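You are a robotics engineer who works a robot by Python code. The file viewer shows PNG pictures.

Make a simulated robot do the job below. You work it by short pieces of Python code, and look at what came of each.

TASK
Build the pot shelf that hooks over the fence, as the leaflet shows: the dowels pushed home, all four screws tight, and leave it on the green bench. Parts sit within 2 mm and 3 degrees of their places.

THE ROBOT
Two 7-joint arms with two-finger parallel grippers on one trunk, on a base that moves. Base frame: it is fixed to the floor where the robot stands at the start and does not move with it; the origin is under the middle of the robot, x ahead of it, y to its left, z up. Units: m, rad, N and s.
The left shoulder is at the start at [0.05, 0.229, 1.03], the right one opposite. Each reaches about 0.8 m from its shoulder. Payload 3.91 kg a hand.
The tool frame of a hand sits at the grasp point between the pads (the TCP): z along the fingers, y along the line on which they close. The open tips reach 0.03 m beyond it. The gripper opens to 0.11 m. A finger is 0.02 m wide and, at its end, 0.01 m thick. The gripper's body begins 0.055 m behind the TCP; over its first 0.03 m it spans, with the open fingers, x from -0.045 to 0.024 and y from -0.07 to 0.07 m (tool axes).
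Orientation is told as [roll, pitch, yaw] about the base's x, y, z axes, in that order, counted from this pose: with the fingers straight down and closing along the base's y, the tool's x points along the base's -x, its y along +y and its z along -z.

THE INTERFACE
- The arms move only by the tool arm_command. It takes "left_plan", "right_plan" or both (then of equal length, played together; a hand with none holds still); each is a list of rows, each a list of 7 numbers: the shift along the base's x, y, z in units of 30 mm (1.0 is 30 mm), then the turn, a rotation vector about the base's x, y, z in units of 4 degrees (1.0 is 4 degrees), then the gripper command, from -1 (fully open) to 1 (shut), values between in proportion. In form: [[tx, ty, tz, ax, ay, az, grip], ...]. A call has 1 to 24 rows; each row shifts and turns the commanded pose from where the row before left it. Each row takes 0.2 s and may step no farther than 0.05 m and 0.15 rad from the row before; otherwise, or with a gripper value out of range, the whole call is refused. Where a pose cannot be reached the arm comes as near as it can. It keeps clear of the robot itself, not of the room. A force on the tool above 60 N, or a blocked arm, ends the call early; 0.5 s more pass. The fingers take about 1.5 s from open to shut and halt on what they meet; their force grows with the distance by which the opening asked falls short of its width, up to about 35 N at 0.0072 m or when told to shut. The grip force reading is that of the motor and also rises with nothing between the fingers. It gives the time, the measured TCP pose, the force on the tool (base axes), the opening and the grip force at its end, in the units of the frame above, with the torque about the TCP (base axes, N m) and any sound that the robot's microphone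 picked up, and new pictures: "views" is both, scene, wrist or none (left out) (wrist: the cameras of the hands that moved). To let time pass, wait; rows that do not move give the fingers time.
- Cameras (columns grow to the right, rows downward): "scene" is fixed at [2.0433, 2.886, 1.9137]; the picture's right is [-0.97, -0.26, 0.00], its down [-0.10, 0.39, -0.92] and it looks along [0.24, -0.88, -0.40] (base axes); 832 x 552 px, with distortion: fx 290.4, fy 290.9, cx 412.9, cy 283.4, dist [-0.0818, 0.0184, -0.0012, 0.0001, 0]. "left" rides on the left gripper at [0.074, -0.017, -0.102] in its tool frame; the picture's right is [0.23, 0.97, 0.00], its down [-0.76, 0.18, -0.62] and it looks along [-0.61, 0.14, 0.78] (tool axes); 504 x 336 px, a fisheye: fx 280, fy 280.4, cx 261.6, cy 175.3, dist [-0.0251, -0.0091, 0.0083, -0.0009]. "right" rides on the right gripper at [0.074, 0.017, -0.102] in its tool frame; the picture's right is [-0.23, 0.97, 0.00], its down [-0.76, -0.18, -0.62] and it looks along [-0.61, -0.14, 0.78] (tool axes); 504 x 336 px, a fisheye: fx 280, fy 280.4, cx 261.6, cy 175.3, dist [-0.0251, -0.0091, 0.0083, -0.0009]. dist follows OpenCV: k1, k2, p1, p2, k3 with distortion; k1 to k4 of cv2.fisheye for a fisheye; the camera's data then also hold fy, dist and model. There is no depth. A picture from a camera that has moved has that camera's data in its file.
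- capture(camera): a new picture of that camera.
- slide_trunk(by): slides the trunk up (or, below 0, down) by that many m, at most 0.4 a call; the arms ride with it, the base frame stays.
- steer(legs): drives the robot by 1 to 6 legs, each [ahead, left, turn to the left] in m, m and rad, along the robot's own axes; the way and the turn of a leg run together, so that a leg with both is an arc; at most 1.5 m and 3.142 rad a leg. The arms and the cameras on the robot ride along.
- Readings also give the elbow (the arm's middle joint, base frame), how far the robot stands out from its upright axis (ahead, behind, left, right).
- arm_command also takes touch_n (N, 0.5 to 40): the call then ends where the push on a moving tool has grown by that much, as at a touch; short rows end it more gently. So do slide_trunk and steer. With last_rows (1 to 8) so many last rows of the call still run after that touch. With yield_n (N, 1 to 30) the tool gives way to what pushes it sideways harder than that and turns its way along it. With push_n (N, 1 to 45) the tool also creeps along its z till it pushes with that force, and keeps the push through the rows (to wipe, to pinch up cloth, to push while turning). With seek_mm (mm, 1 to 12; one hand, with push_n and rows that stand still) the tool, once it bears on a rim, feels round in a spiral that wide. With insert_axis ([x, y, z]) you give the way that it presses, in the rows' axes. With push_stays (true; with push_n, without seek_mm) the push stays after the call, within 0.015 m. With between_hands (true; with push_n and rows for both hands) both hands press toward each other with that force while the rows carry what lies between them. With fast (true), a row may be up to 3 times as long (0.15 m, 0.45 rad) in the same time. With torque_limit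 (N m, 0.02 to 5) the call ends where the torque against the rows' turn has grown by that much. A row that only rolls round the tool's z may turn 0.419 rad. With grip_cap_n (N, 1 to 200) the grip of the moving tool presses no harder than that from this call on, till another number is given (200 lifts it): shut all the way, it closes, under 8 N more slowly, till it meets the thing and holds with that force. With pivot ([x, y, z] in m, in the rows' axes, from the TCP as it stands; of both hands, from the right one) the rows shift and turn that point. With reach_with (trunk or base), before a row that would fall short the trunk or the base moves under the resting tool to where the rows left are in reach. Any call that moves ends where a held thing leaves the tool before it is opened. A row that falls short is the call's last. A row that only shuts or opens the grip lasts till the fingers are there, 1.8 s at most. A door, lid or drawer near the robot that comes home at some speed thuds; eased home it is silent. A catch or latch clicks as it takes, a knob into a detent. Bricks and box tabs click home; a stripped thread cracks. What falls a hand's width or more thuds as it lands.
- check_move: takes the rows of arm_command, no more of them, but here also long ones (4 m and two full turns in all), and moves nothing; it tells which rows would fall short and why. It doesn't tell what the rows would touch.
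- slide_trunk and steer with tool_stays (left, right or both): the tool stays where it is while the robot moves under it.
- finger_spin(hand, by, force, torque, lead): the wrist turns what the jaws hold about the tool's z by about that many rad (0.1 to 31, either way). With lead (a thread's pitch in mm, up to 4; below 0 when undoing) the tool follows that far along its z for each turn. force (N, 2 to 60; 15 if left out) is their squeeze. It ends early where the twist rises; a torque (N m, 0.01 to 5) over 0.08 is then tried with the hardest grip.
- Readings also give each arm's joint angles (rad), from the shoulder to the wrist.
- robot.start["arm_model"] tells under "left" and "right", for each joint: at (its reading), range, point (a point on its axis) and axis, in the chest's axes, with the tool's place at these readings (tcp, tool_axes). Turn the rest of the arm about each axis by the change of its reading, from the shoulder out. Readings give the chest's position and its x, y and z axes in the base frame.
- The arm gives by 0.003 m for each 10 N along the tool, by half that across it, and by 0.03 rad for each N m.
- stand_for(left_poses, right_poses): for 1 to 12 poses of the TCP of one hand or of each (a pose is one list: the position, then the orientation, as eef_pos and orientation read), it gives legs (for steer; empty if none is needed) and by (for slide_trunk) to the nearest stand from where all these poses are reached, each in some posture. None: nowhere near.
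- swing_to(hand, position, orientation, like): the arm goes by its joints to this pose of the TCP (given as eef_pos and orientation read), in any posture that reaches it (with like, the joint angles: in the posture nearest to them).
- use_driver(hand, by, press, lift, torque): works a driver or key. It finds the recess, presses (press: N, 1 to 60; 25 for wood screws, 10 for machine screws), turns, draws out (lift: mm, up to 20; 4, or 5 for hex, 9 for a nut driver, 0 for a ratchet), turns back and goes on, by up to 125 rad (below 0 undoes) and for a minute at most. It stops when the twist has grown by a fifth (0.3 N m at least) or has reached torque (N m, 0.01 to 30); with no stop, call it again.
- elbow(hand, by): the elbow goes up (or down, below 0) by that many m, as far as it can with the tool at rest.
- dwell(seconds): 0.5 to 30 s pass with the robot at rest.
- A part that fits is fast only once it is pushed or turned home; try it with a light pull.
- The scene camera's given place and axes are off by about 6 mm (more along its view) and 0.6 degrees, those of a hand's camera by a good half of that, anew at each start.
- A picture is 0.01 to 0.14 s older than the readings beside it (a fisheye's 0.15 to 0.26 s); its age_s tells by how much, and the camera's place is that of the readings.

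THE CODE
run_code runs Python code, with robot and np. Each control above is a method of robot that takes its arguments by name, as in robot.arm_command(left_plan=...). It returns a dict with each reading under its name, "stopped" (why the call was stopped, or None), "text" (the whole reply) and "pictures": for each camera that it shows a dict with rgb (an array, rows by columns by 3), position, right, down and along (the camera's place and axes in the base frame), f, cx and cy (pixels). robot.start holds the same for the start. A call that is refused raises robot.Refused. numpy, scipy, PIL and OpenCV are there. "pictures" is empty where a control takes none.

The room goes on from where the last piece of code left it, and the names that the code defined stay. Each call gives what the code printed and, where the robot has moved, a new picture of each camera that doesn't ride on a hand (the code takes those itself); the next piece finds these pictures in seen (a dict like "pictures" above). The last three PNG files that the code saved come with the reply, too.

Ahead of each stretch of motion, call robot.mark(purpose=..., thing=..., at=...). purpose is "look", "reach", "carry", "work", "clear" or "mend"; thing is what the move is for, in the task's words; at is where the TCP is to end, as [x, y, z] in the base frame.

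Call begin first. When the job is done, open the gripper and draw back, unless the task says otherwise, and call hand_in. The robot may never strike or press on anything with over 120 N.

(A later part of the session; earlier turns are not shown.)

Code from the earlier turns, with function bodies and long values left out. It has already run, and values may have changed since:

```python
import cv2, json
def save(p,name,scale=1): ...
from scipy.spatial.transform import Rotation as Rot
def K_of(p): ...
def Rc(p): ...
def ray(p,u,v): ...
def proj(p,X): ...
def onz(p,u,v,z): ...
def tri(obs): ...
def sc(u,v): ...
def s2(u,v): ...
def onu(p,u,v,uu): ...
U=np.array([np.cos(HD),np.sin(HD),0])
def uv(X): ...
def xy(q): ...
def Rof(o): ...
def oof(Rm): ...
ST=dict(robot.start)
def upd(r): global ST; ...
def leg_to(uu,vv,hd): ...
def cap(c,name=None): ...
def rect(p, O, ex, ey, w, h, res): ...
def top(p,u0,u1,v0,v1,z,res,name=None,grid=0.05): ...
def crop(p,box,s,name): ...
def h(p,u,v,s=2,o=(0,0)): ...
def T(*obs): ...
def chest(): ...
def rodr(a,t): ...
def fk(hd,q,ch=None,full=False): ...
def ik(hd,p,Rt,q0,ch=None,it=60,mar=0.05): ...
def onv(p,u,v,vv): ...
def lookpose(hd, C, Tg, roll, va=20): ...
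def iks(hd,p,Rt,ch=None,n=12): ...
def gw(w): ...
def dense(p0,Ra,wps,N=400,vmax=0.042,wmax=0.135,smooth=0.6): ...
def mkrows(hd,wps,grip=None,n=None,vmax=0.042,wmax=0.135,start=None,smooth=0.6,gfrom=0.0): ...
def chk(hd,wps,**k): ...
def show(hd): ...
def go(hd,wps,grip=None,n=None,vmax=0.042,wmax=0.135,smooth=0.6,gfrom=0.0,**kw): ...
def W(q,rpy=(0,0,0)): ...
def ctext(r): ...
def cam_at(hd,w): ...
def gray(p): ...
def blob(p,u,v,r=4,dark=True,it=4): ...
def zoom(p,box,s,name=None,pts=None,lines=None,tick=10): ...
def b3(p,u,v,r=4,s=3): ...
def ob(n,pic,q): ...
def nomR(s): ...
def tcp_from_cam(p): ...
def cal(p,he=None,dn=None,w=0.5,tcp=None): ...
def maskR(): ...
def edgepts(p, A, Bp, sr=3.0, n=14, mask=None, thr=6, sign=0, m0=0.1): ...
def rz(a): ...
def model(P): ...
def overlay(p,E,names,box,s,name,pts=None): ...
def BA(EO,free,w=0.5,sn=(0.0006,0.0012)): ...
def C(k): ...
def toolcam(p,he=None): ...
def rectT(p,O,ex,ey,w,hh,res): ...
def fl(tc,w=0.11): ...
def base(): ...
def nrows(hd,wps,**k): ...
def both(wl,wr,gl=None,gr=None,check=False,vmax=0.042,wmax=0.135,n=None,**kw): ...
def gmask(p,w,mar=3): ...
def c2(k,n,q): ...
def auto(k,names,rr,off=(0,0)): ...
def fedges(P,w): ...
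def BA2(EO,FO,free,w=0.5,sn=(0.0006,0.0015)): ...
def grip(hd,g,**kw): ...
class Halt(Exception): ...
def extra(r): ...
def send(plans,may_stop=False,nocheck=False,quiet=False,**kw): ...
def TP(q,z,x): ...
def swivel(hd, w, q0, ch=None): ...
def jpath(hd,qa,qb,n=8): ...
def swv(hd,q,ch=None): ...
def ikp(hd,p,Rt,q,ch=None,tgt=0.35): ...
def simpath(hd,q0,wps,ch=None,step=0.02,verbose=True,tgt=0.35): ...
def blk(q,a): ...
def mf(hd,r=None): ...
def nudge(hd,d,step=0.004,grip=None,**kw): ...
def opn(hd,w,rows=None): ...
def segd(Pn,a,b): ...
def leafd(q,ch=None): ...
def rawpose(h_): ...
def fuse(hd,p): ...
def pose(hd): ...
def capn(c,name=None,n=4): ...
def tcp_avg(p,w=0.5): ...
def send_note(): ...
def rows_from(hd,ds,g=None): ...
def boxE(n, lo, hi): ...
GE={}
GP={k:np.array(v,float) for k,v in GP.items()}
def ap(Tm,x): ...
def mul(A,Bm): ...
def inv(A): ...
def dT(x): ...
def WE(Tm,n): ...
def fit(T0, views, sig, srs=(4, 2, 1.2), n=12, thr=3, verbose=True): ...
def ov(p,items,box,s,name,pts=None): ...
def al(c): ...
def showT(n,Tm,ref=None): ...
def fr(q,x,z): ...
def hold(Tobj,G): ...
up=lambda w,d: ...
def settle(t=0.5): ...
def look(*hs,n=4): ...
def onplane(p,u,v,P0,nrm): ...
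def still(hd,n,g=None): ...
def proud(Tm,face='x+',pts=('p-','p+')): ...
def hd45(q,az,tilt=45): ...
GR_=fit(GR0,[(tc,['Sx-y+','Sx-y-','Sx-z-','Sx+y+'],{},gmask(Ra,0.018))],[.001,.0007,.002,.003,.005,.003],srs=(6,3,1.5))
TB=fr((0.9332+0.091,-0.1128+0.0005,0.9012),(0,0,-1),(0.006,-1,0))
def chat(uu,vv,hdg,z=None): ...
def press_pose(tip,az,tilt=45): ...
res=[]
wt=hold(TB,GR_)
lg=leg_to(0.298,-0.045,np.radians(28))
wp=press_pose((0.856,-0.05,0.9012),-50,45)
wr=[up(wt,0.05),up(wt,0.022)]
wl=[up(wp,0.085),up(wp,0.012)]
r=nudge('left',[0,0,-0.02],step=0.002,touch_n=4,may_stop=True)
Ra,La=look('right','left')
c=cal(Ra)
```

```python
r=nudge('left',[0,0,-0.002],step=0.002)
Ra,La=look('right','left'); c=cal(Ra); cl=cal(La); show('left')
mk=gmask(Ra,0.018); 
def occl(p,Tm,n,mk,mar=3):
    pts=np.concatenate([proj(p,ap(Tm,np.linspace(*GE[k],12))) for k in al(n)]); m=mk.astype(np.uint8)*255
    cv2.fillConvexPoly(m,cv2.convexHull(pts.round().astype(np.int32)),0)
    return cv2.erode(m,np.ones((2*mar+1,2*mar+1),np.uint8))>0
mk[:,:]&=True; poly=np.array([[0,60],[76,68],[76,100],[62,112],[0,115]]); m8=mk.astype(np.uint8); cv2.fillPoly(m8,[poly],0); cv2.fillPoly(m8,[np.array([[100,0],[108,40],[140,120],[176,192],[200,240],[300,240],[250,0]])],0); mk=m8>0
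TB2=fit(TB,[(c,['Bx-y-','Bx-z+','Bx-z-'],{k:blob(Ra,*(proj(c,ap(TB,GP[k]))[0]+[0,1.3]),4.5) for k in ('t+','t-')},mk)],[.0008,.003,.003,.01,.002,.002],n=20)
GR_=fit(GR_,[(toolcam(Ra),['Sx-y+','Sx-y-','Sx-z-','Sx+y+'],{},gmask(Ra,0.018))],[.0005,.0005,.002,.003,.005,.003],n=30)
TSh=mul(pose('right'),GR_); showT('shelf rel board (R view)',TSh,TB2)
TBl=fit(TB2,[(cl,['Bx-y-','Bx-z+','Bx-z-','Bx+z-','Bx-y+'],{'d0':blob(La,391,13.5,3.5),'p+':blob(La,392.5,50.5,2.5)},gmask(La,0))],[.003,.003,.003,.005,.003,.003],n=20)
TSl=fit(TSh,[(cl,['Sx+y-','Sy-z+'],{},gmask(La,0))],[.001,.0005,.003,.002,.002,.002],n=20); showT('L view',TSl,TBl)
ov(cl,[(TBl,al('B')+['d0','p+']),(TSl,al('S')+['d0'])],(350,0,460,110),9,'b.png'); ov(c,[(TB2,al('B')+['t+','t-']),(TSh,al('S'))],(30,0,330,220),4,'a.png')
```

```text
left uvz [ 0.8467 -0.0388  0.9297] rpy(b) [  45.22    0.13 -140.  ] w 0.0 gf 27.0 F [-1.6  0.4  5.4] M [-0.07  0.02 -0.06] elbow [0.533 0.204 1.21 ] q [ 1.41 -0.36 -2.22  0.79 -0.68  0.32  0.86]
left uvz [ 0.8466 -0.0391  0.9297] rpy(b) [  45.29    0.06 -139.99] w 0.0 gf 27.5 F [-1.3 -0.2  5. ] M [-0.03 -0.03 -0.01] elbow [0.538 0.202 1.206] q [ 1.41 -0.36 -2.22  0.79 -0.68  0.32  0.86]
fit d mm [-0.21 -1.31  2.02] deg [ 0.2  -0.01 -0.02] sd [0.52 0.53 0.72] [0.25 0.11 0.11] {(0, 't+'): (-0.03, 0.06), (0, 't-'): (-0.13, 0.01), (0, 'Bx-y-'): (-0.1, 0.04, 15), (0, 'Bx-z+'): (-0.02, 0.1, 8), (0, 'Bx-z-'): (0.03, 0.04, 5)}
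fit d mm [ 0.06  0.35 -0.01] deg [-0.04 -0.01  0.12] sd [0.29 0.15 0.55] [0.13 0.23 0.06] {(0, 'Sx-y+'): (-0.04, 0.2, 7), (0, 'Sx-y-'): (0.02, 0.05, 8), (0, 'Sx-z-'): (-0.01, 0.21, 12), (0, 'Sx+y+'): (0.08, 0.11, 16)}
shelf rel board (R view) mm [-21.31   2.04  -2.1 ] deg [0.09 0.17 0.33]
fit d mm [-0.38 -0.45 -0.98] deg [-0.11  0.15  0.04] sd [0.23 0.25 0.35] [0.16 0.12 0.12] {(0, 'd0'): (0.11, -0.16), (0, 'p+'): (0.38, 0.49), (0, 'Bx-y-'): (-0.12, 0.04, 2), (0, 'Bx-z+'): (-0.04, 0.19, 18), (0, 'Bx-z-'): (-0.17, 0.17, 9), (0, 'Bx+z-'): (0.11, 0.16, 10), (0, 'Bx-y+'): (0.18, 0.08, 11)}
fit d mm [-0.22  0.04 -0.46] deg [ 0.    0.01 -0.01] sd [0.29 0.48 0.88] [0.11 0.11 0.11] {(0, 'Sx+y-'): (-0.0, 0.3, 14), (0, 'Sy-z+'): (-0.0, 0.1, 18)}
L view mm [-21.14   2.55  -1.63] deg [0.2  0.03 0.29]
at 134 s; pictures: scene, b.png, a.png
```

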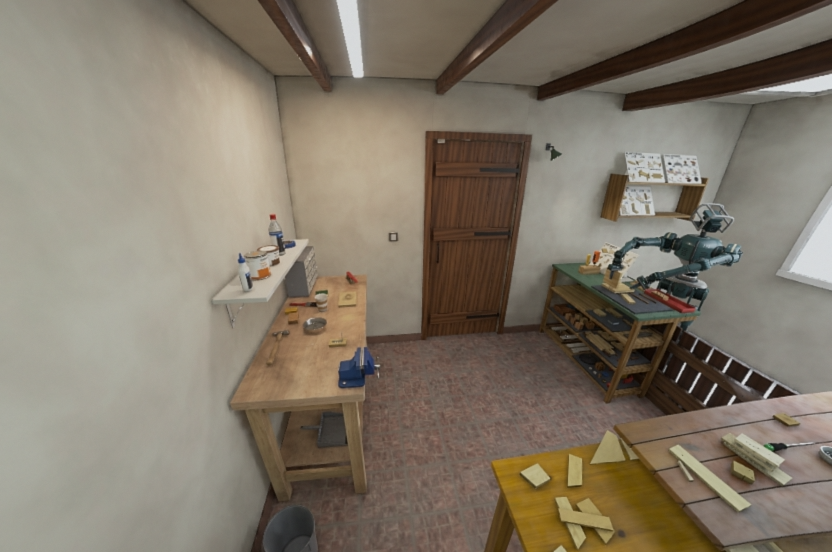

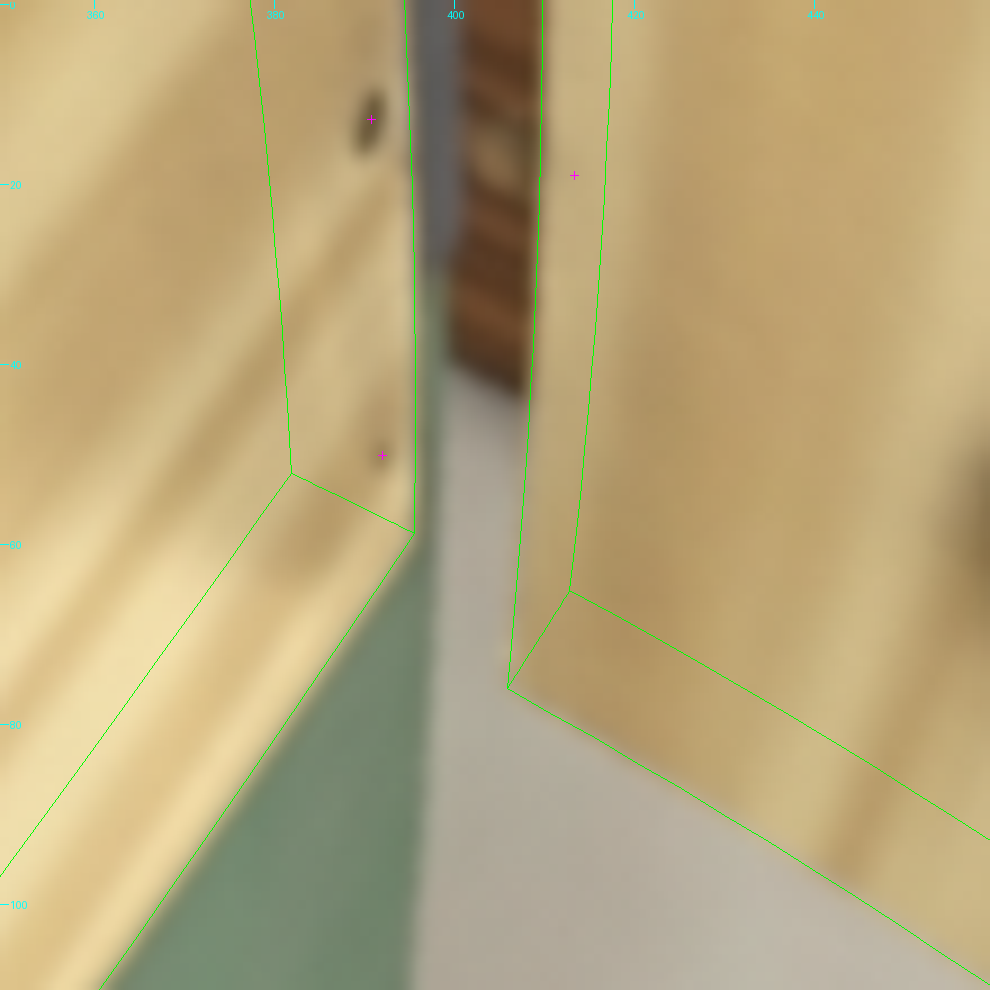

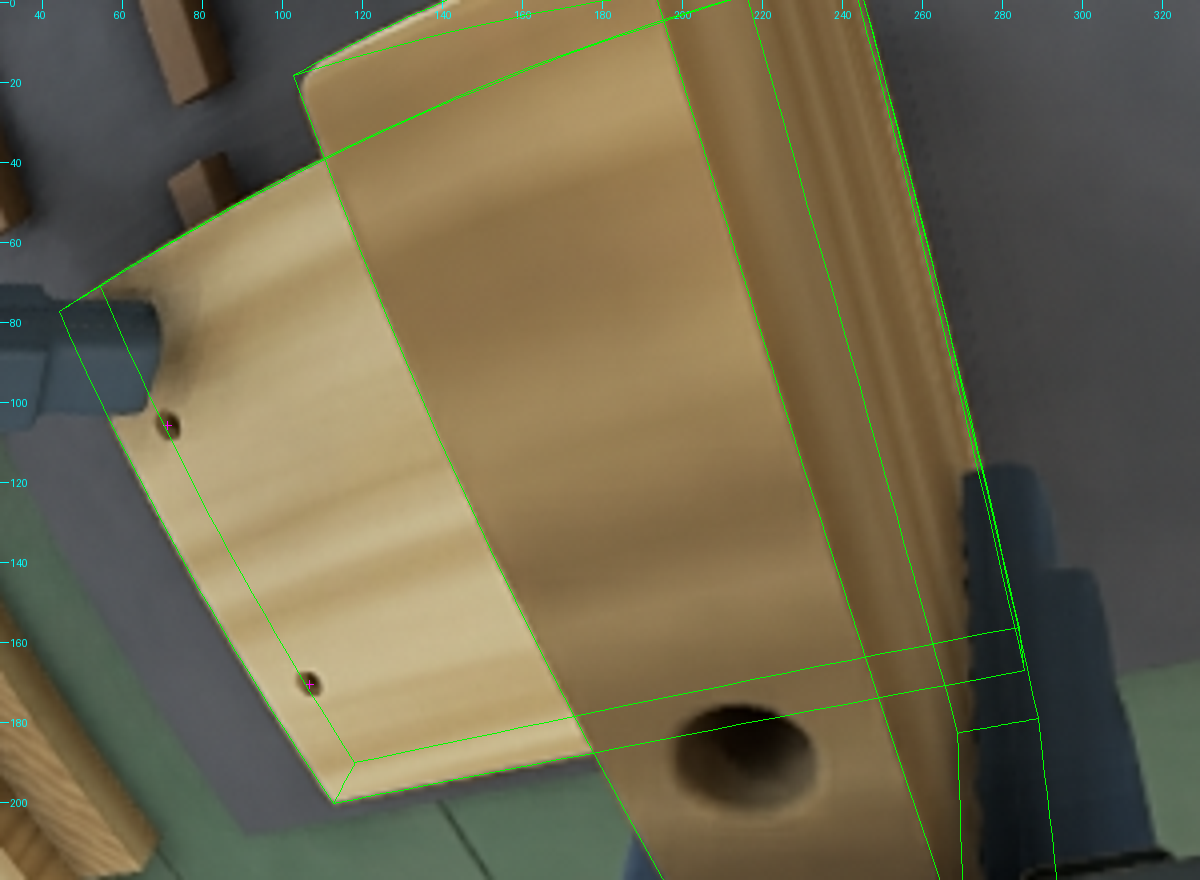

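```python
def relrows(hd,Tc,Tt,n=2,g=None):
    D=mul(Tt,inv(Tc)); p0=pose(hd); return mkrows(hd,[mul(D,p0)],g,n)
def Tavg(*Ts): return np.mean([t[0] for t in Ts],0),Rot.from_matrix([t[1] for t in Ts]).mean().as_matrix()
rel=Tavg(mul(inv(TB2),TSh),mul(inv(TBl),TSl)); Tc=mul(TB2,rel)
robot.mark(purpose='work',thing='the shelf board onto the back board',at=list(hold(TB2,GR_)[0]))
rows=relrows('right',Tc,up(TB2,0.016),2)+rows_from('right',[[0,0,-0.0015]]*8)
z0=pose('right')[0][2]
r=send({'right':rows},touch_n=5,may_stop=True); print('gap mm',21.2-(z0-pose('right')[0][2])*1e3); show('left')
def relview():
    Ra,La=look('right','left'); c=cal(Ra); cl=cal(La)
    a=fit(TB2,[(c,['Bx-y-','Bx-z+','Bx-z-'],{k:blob(Ra,*(proj(c,ap(TB2,GP[k]))[0]),4.8) for k in ('t+','t-')},mk)],[.0008,.003,.003,.01,.003,.003],n=20,verbose=False)
    g=fit(GR_,[(toolcam(Ra),['Sx-y+','Sx-y-','Sx-z-','Sx+y+'],{},gmask(Ra,0.018))],[.0005,.0005,.002,.003,.005,.003],n=30,verbose=False); showT('slip',g,GR_)
    s=mul(pose('right'),g); showT('shelf rel board',s,a)
    ov(cl,[(TBl,al('B')+['d0','p+']),(s,['Sx+y-','Sy-z+'])],(350,0,460,110),8,'b.png'); ov(c,[(a,['Bx-y-','Bx-z+','Bx-z-','t+','t-'])],(30,0,330,220),4,'a.png')
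    return a,s
a_,s_=relview()
```

```text
right uvz [ 1.0228 -0.114   0.9945] rpy(b) [ -0.13   0.01 -89.99] w 0.0177 gf 35.4 F [ 1.4 -1.9  1.5] M [-0.17 -0.12  0.02] elbow [ 0.756 -0.233  1.252] q [ 1.55  0.58 -2.    0.62 -1.22  1.32 -1.09]
gap mm 7.20612834560508
left uvz [ 0.8467 -0.039   0.9298] rpy(b) [  45.3     0.11 -139.94] w 0.0 gf 27.1 F [-0.2  0.3  5.7] M [-0.09  0.   -0.02] elbow [0.538 0.202 1.206] q [ 1.41 -0.36 -2.22  0.79 -0.68  0.32  0.86]
slip mm [-0.07  0.84 -0.04] deg [-0.    0.02  0.33]
shelf rel board mm [-6.85  1.47  0.16] deg [0.02 0.03 0.57]
at 136 s; pictures: scene, b.png, a.png
```

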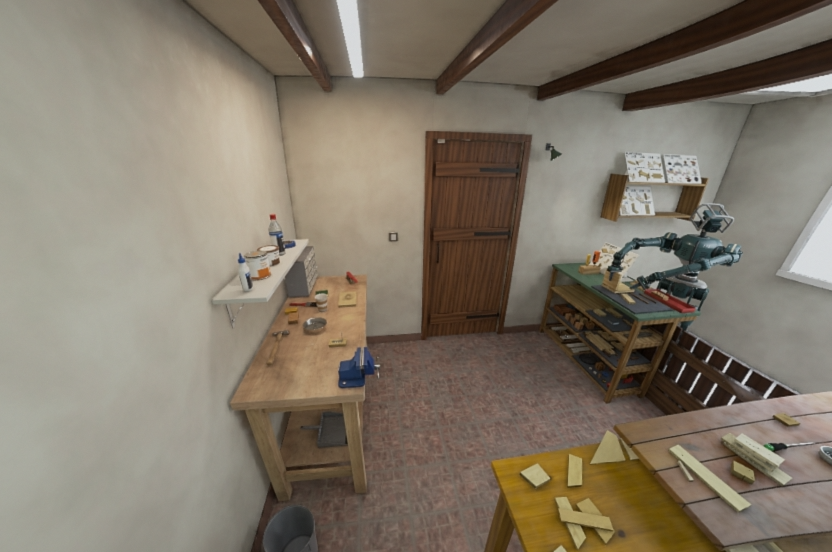

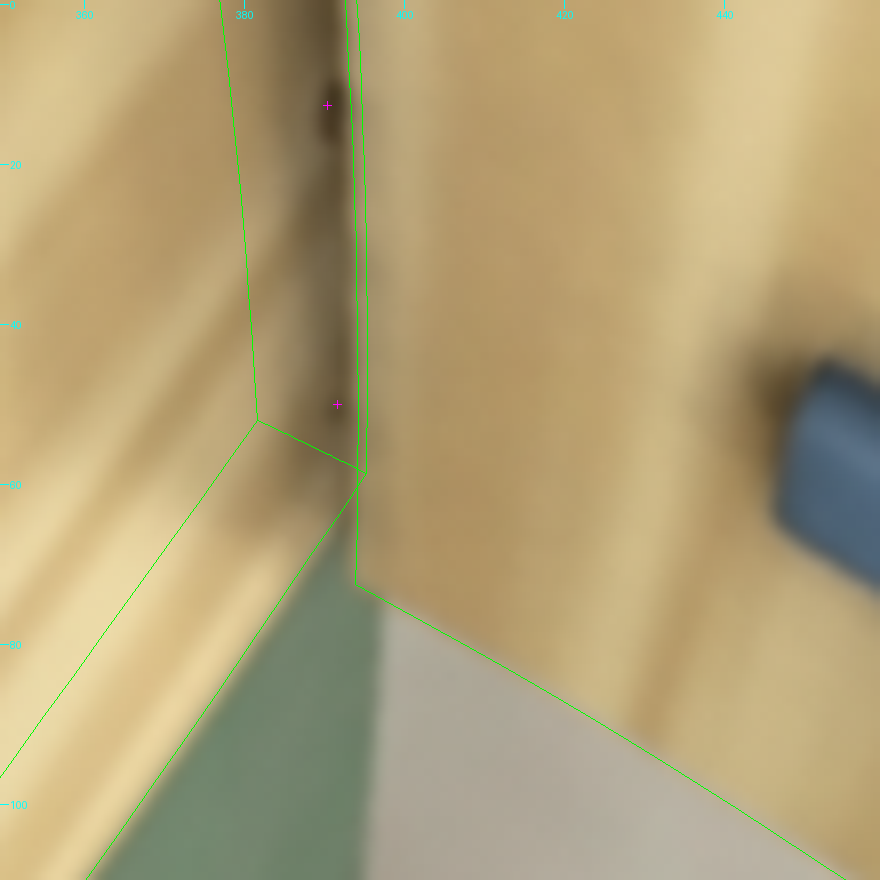

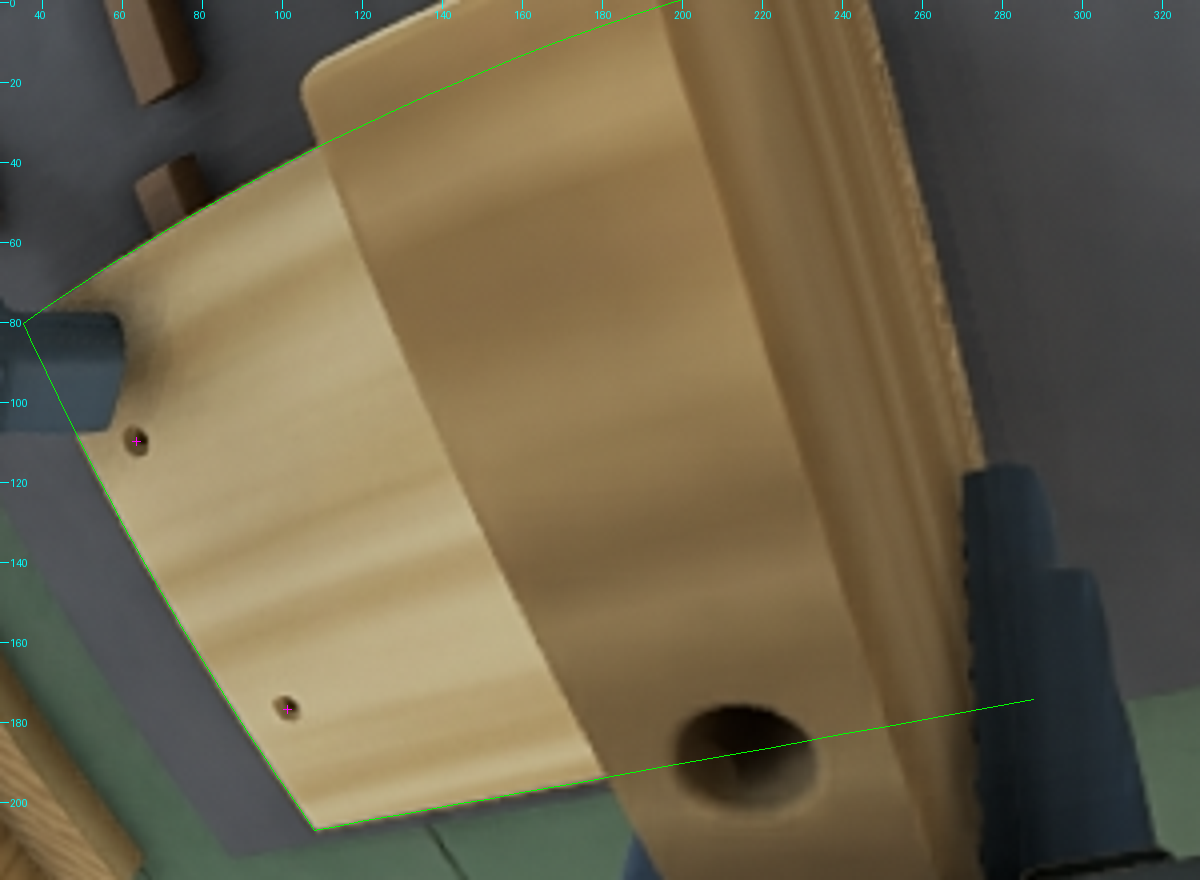

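```python
z1=pose('right')[0][2]
r=send({'right':still('right',12)},push_n=35,may_stop=True,nocheck=True); print('gap mm',7.0-(z1-pose('right')[0][2])*1e3); show('left')
a_,s_=relview()
```

```text
right uvz [ 1.0229 -0.1138  0.9865] rpy(b) [ -0.09  -0.02 -89.98] w 0.0177 gf 35.2 F [ 1.2 -3.4 35.6] M [-0.29  0.36  0.15] elbow [ 0.756 -0.224  1.245] q [ 1.52  0.55 -1.98  0.56 -1.21  1.31 -1.12]
gap mm -1.004055585058346
left uvz [ 0.8442 -0.0389  0.9298] rpy(b) [  45.31    0.35 -139.96] w 0.0 gf 27.2 F [1.7 0.7 0.6] M [-0.   -0.03  0.03] elbow [0.538 0.202 1.206] q [ 1.4  -0.36 -2.22  0.79 -0.68  0.32  0.86]
slip mm [-0.04  0.47 -0.08] deg [-0.02  0.    0.19]
shelf rel board mm [ 0.8   0.96 -0.13] deg [ 0.04 -0.02  0.36]
at 139 s; pictures: scene, b.png, a.png
```

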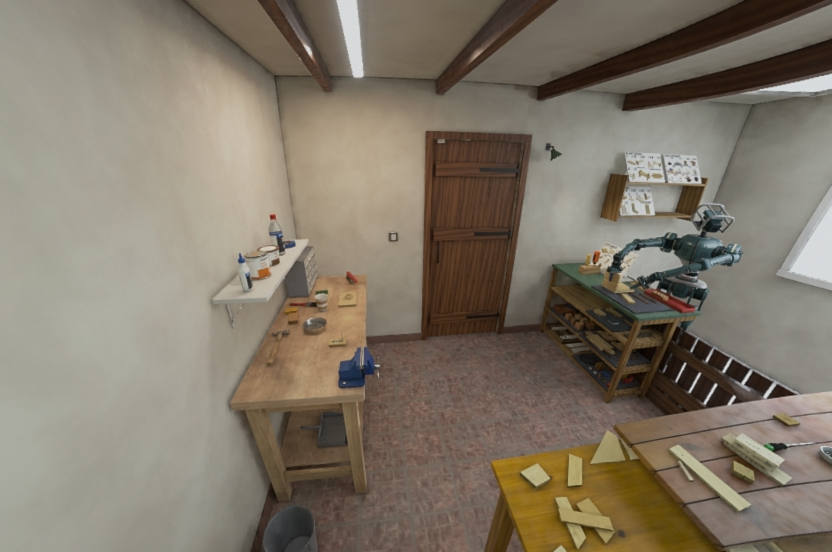

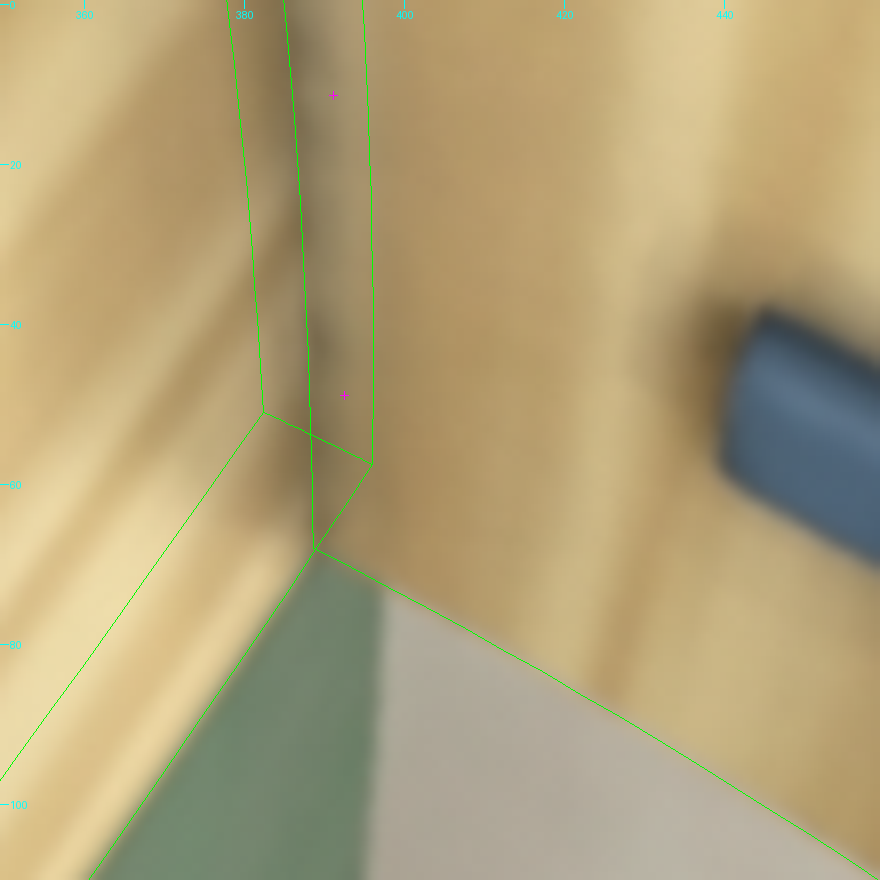

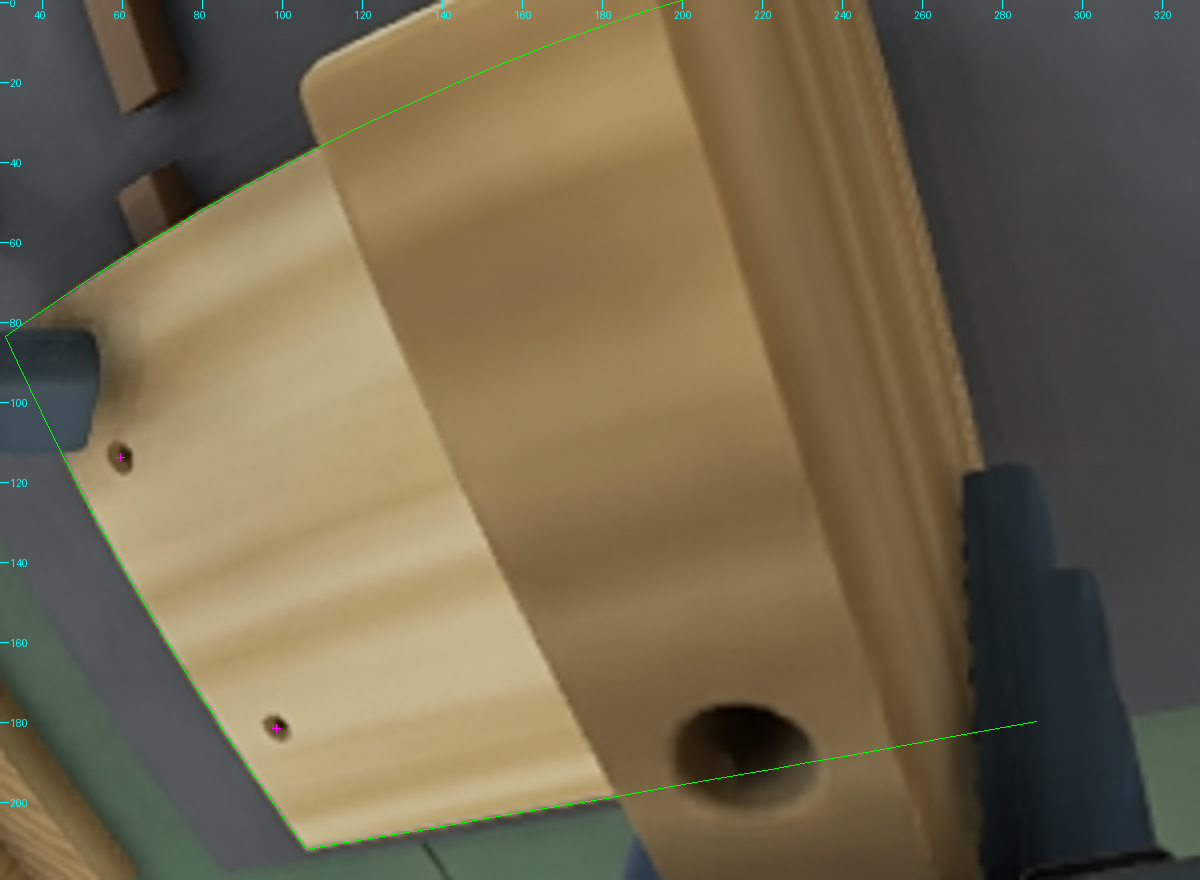

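```python
z1=pose('right')[0][2]
r=send({'right':still('right',5)},push_n=45,may_stop=True,nocheck=True); print('sank mm',(z1-pose('right')[0][2])*1e3); show('left')
r=send({'right':rows_from('right',[[0,0,0.008],[0,0,0.006]])}); show('left')
```

```text
right uvz [ 1.0229 -0.114   0.9862] rpy(b) [ -0.21   0.01 -90.03] w 0.0177 gf 35.0 F [ 2.2 -3.8 44.3] M [-0.35  0.55  0.16] elbow [ 0.758 -0.218  1.24 ] q [ 1.51  0.54 -1.98  0.53 -1.21  1.32 -1.14]
sank mm 0.3269720427997447
left uvz [ 0.8442 -0.0389  0.9305] rpy(b) [  45.34    0.39 -139.92] w 0.0 gf 27.3 F [0.9 0.5 2.6] M [-0.01 -0.04 -0.01] elbow [0.535 0.205 1.205] q [ 1.4  -0.36 -2.22  0.78 -0.68  0.32  0.86]
right uvz [ 1.0232 -0.1141  0.9856] rpy(b) [ -0.02   0.01 -89.95] w 0.0177 gf 35.0 F [-0.6 -2.6 23.7] M [-0.2   0.15  0.08] elbow [ 0.757 -0.227  1.247] q [ 1.53  0.56 -1.98  0.58 -1.22  1.31 -1.11]
left uvz [ 0.8439 -0.0394  0.9296] rpy(b) [  45.12    0.04 -140.09] w 0.0 gf 27.4 F [-3.1  1.9  2.6] M [-0.05  0.03 -0.05] elbow [0.537 0.205 1.203] q [ 1.4  -0.36 -2.22  0.79 -0.68  0.32  0.86]
at 141 s; pictures: scene
```

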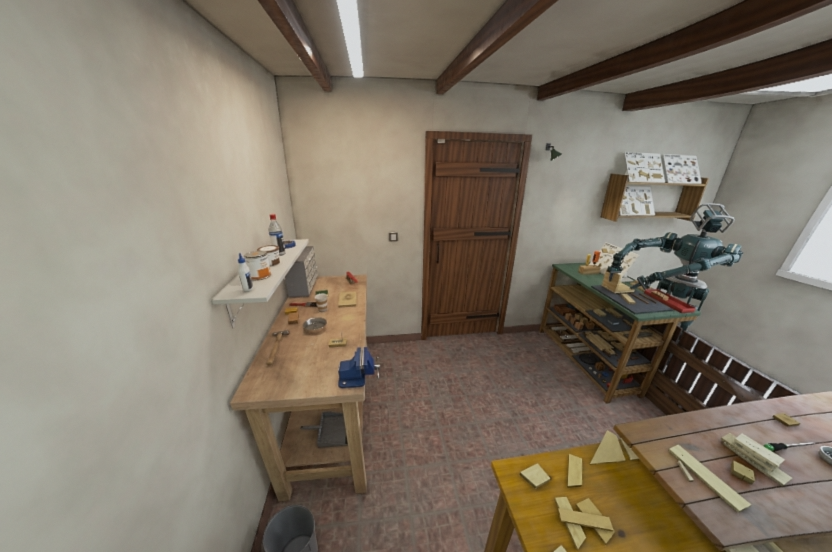

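```python
r=send({'right':rows_from('right',[[0,0,0.008],[0,0,0.007]])})
robot.mark(purpose='clear',thing='the back board',at=list(xy([0.78,0.05,1.03])))
p,Rm=pose('left')
r=go('left',[(p+xy([-0.005,0.005,0.03]),Rm),hd45((0.78,0.06,1.03),-65,55)],grip=gw(0.04),gfrom=0.3)
robot.mark(purpose='work',thing='the shelf board with the back board',at=list(pose('right')[0]+[0,0,0.014]))
r=send({'right':rows_from('right',[[0,0,0.003]]*5)})
Ra,=look('right'); show('right'); print(mf('right')); c=cal(Ra)
s=mul(pose('right'),GR_); m8=gmask(Ra,0.018).astype(np.uint8); cv2.fillPoly(m8,[np.array([[100,0],[104,40],[136,120],[172,192],[196,240],[300,240],[250,0]])],0); mk2=m8>0
a=fit(s,[(c,['Bx-y-','Bx-z+','Bx-z-'],{k:blob(Ra,*(proj(c,ap(s,GP[k]))[0]),5.5) for k in ('t+','t-')},mk2)],[.002,.001,.001,.01,.003,.03],n=20); showT('board rel shelf',a,s)
ov(c,[(s,['Bx-y-','Bx-z+','Bx-z-','t+','t-'])],(0,0,330,240),4,'a.png')
```

```text
right uvz [ 1.0231 -0.1141  0.9857] rpy(b) [ -0.01   0.03 -89.98] w 0.0177 gf 34.5 F [ 3.3 -1.1  0.2] M [-0.09 -0.14 -0.07] elbow [ 0.759 -0.23   1.251] q [ 1.54  0.58 -1.98  0.62 -1.23  1.3  -1.09]
left uvz [0.782  0.0579 1.0279] rpy(b) [  54.91    0.18 -154.79] w 0.0401 gf 0.0 F [ 0.7  0.4 -0.1] M [-0.03  0.   -0.03] elbow [0.482 0.366 1.232] q [ 1.48  0.2  -1.86  1.35 -0.76  0.49  0.53]
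  err mm [ 2.  -2.1 -2.1] deg [ 0.16 -0.13  0.21]
right uvz [ 1.0232 -0.1127  1.0022] rpy(b) [  0.07   0.1  -90.02] w 0.0177 gf 34.7 F [ 0.4  0.  -0.2] M [ 0.04 -0.26  0.02] elbow [ 0.756 -0.238  1.262] q [ 1.58  0.6  -1.98  0.66 -1.24  1.32 -1.07]
right uvz [ 1.0233 -0.1128  1.0021] rpy(b) [  0.06   0.1  -90.01] w 0.0177 gf 34.9 F [ 0.2 -0.4  1.6] M [ 0.02 -0.23  0.  ] elbow [ 0.756 -0.238  1.262] q [ 1.58  0.6  -1.98  0.66 -1.24  1.32 -1.07]
[-0.217  0.103  0.07 ]
fit d mm [ 0.01 -0.11  0.03] deg [-0.    0.   -0.29] sd [1.28 0.54 0.55] [0.2  0.15 0.46] {(0, 't+'): (0.03, 0.06), (0, 't-'): (-0.11, 0.07), (0, 'Bx-y-'): (-0.05, 0.07, 20), (0, 'Bx-z+'): (-0.02, 0.09, 9), (0, 'Bx-z-'): (-0.04, 0.08, 9)}
board rel shelf mm [ 0.01 -0.11  0.03] deg [-0.    0.   -0.29]
at 146 s; pictures: scene, a.png
```

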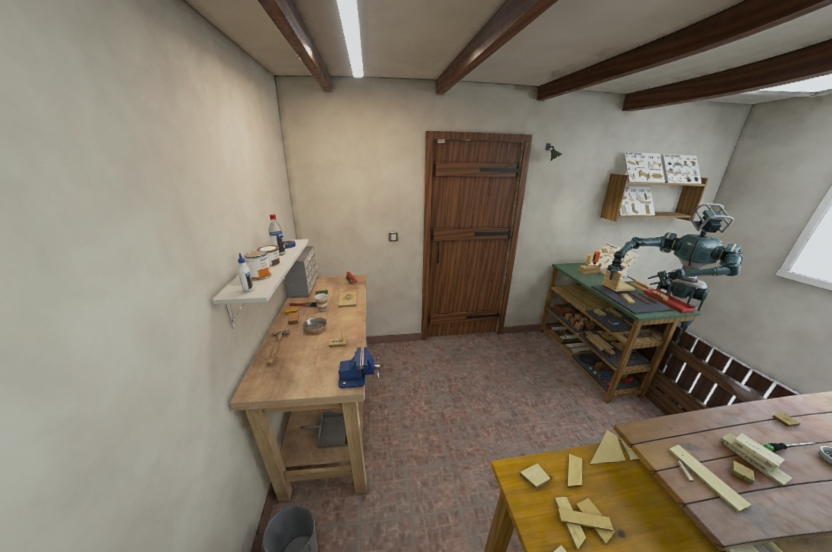

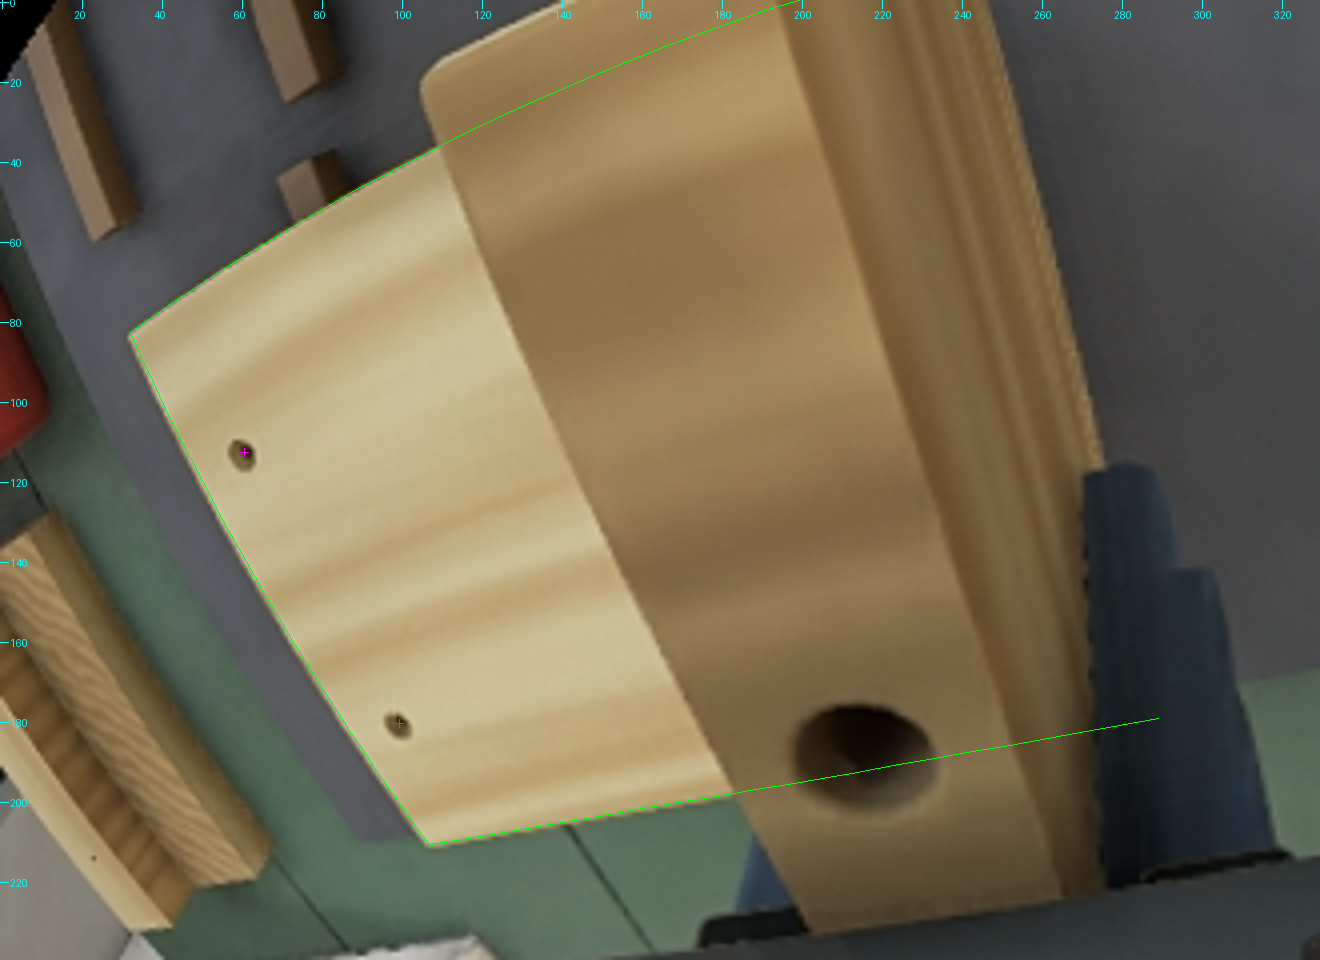

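```python
PH=fr((0.82,-0.125,1.048),(0,0,-1),(0,-1,0)); wt=hold(PH,GR_)
robot.mark(purpose='carry',thing='the shelf board with the back board',at=list(wt[0]))
p,Rm=pose('right')
r=go('right',[(p+xy([-0.02,0,0.05]),Rm),wt],vmax=0.03)
lg=leg_to(0.298,-0.045,0); print(lg)
r=upd(robot.steer(legs=[lg],tool_stays='both')); print(r['stopped'],extra(r)); base(); show('left'); show('right')
```

```text
right uvz [ 0.8185 -0.125   1.1366] rpy(b) [  0.06   0.12 -90.02] w 0.0177 gf 35.1 F [-0.3 -0.6 -4.1] M [ 0.01 -0.26 -0.03] elbow [ 0.693 -0.398  1.334] q [ 2.09  1.13 -2.01  1.9  -1.35  1.53 -0.37]
  err mm [-1.8 -0.5  2.9] deg [ 0.08 -0.28  0.03]
[0.00179786384214071, -0.004994068975952784, -0.4855742720413042]
None []
base uv [ 0.2981 -0.0452] hd 0.38 chest z 1.2666 t 153.8
left uvz [0.7814 0.0602 1.0265] rpy(b) [  55.08    0.18 -154.61] w 0.0401 gf 0.0 F [ 0.3 -0.6 -0.7] M [ 0.02 -0.01  0.  ] elbow [0.556 0.409 1.282] q [ 1.7   0.87 -2.18  1.88 -0.85  0.14  0.7 ]
right uvz [ 0.8191 -0.1232  1.1368] rpy(b) [ -0.49   0.09 -89.71] w 0.0177 gf 34.8 F [ 0.  -0.8 -5.7] M [-0.01 -0.26  0.  ] elbow [ 0.637 -0.359  1.356] q [ 1.88  0.34 -1.86  1.36 -1.23  1.46 -0.61]
at 154 s; pictures: scene
```

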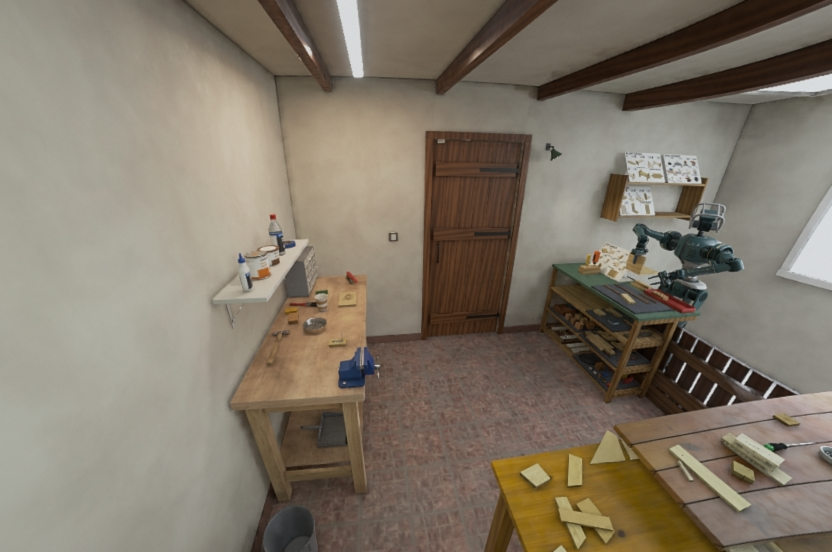

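```python
GS=(np.array([0.0685,0,0.045]),np.eye(3)); TS=mul(pose('right'),GR_); wg=hold(TS,GS)
back=lambda w,d:(w[0]-d*w[1][:,2],w[1])
robot.mark(purpose='reach',thing='the shelf board',at=list(wg[0]))
r=go('left',[back(wg,0.085)])
La,=look('left'); cl=cal(La); TS=mul(pose('right'),GR_)
TSl=fit(TS,[(cl,['Sy+z-','Sy-z-','Sx+z-','Sx-z-'],{},gmask(La,0.04))],[.002,.003,.002,.005,.005,.005],n=20); showT('shelf in L',TSl,pose('left'))
ov(cl,[(TSl,al('SB'))],(0,0,504,240),3,'a.png')
```

```text
left uvz [0.8187 0.0071 1.1197] rpy(b) [-58.29 -89.66 -31.13] w 0.0401 gf 0.0 F [-0.4  0.3 -1.3] M [ 0.01 -0.   -0.01] elbow [0.584 0.371 1.209] q [ 1.34  0.7  -1.67  1.4   0.1   0.88  1.21]
  err mm [0.7 0.7 0.1] deg [0.13 0.02 0.23]
fit d mm [ 5.41 -0.56 -8.35] deg [-0.06 -0.   -0.2 ] sd [1.19 0.44 1.25] [0.29 0.28 0.12] {(0, 'Sy+z-'): (-0.21, 0.36, 19), (0, 'Sy-z-'): (0.2, 0.48, 19), (0, 'Sx-z-'): (0.03, 0.4, 20)}
shelf in L mm [ 74.13  -2.38 122.68] deg [ 0.09 -0.03 -0.29]
at 157 s; pictures: scene, a.png
```

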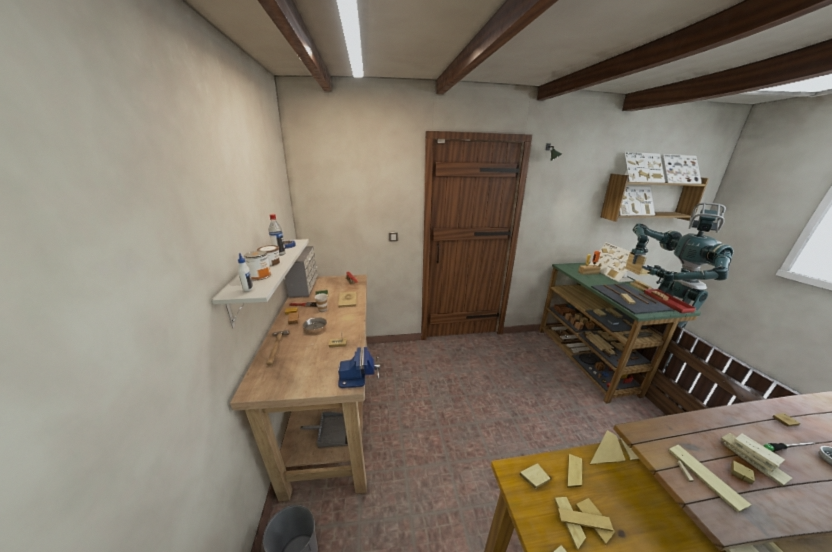

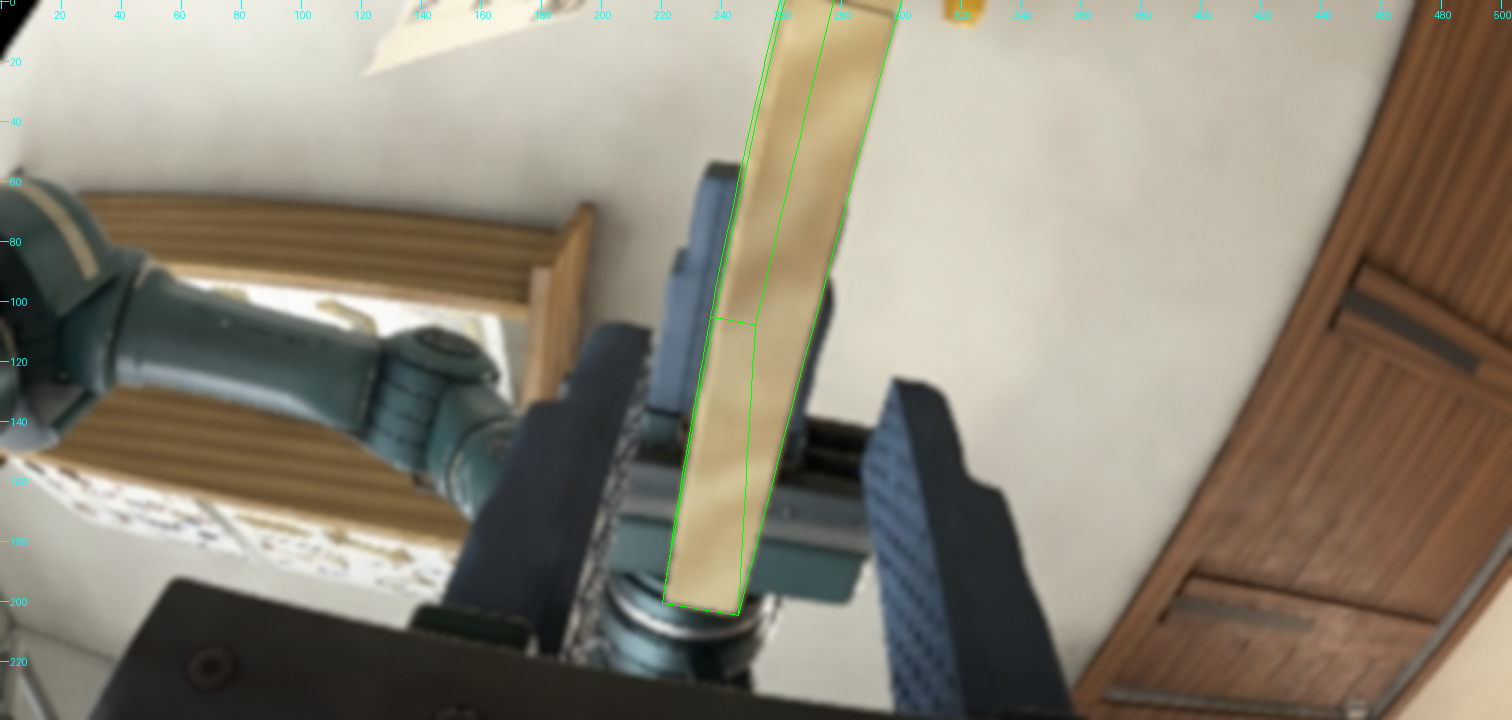

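```python
TS=mul(pose('right'),GR_); showT('kin',TS,pose('left')); wg=hold(TS,GS)
r=go('left',[(wg[0]-0.0003*U,wg[1])],vmax=0.03)
r=grip('left',1); show('right')
settle(); TS=mul(pose('right'),GR_); showT('in L',TS,pose('left')); GS2=mul(inv(pose('left')),TS)
Ra=capn('right'); save(Ra,'a.png',2)
```

```text
kin mm [ 68.72  -1.84 131.04] deg [ 0.15 -0.03 -0.1 ]
left uvz [ 0.817  -0.0795  1.121 ] rpy(b) [-79.71 -89.8   -9.94] w 0.0401 gf 0.1 F [-0.3 -0.1  0.1] M [ 0.03 -0.   -0.03] elbow [0.617 0.322 1.197] q [ 1.32  0.52 -1.65  1.37  0.1   0.72  1.21]
  err mm [-1.1 -0.8  1.5] deg [-0.   -0.07  0.01]
left uvz [ 0.8177 -0.0788  1.121 ] rpy(b) [-73.5  -89.69 -15.89] w 0.0178 gf 34.9 F [ 2.8 -0.3  0.4] M [-0.02  0.07  0.06] elbow [0.617 0.322 1.197] q [ 1.32  0.52 -1.65  1.38  0.1   0.72  1.21]
right uvz [ 0.8188 -0.121   1.1358] rpy(b) [ -0.59   0.13 -89.47] w 0.0177 gf 35.2 F [-3.5  0.8 -4.9] M [ 0.01 -0.28  0.06] elbow [ 0.638 -0.357  1.355] q [ 1.88  0.34 -1.86  1.37 -1.23  1.46 -0.61]
in L mm [70.81  0.16 42.66] deg [-0.03  0.   -0.08]
at 160 s; pictures: scene, a.png
```

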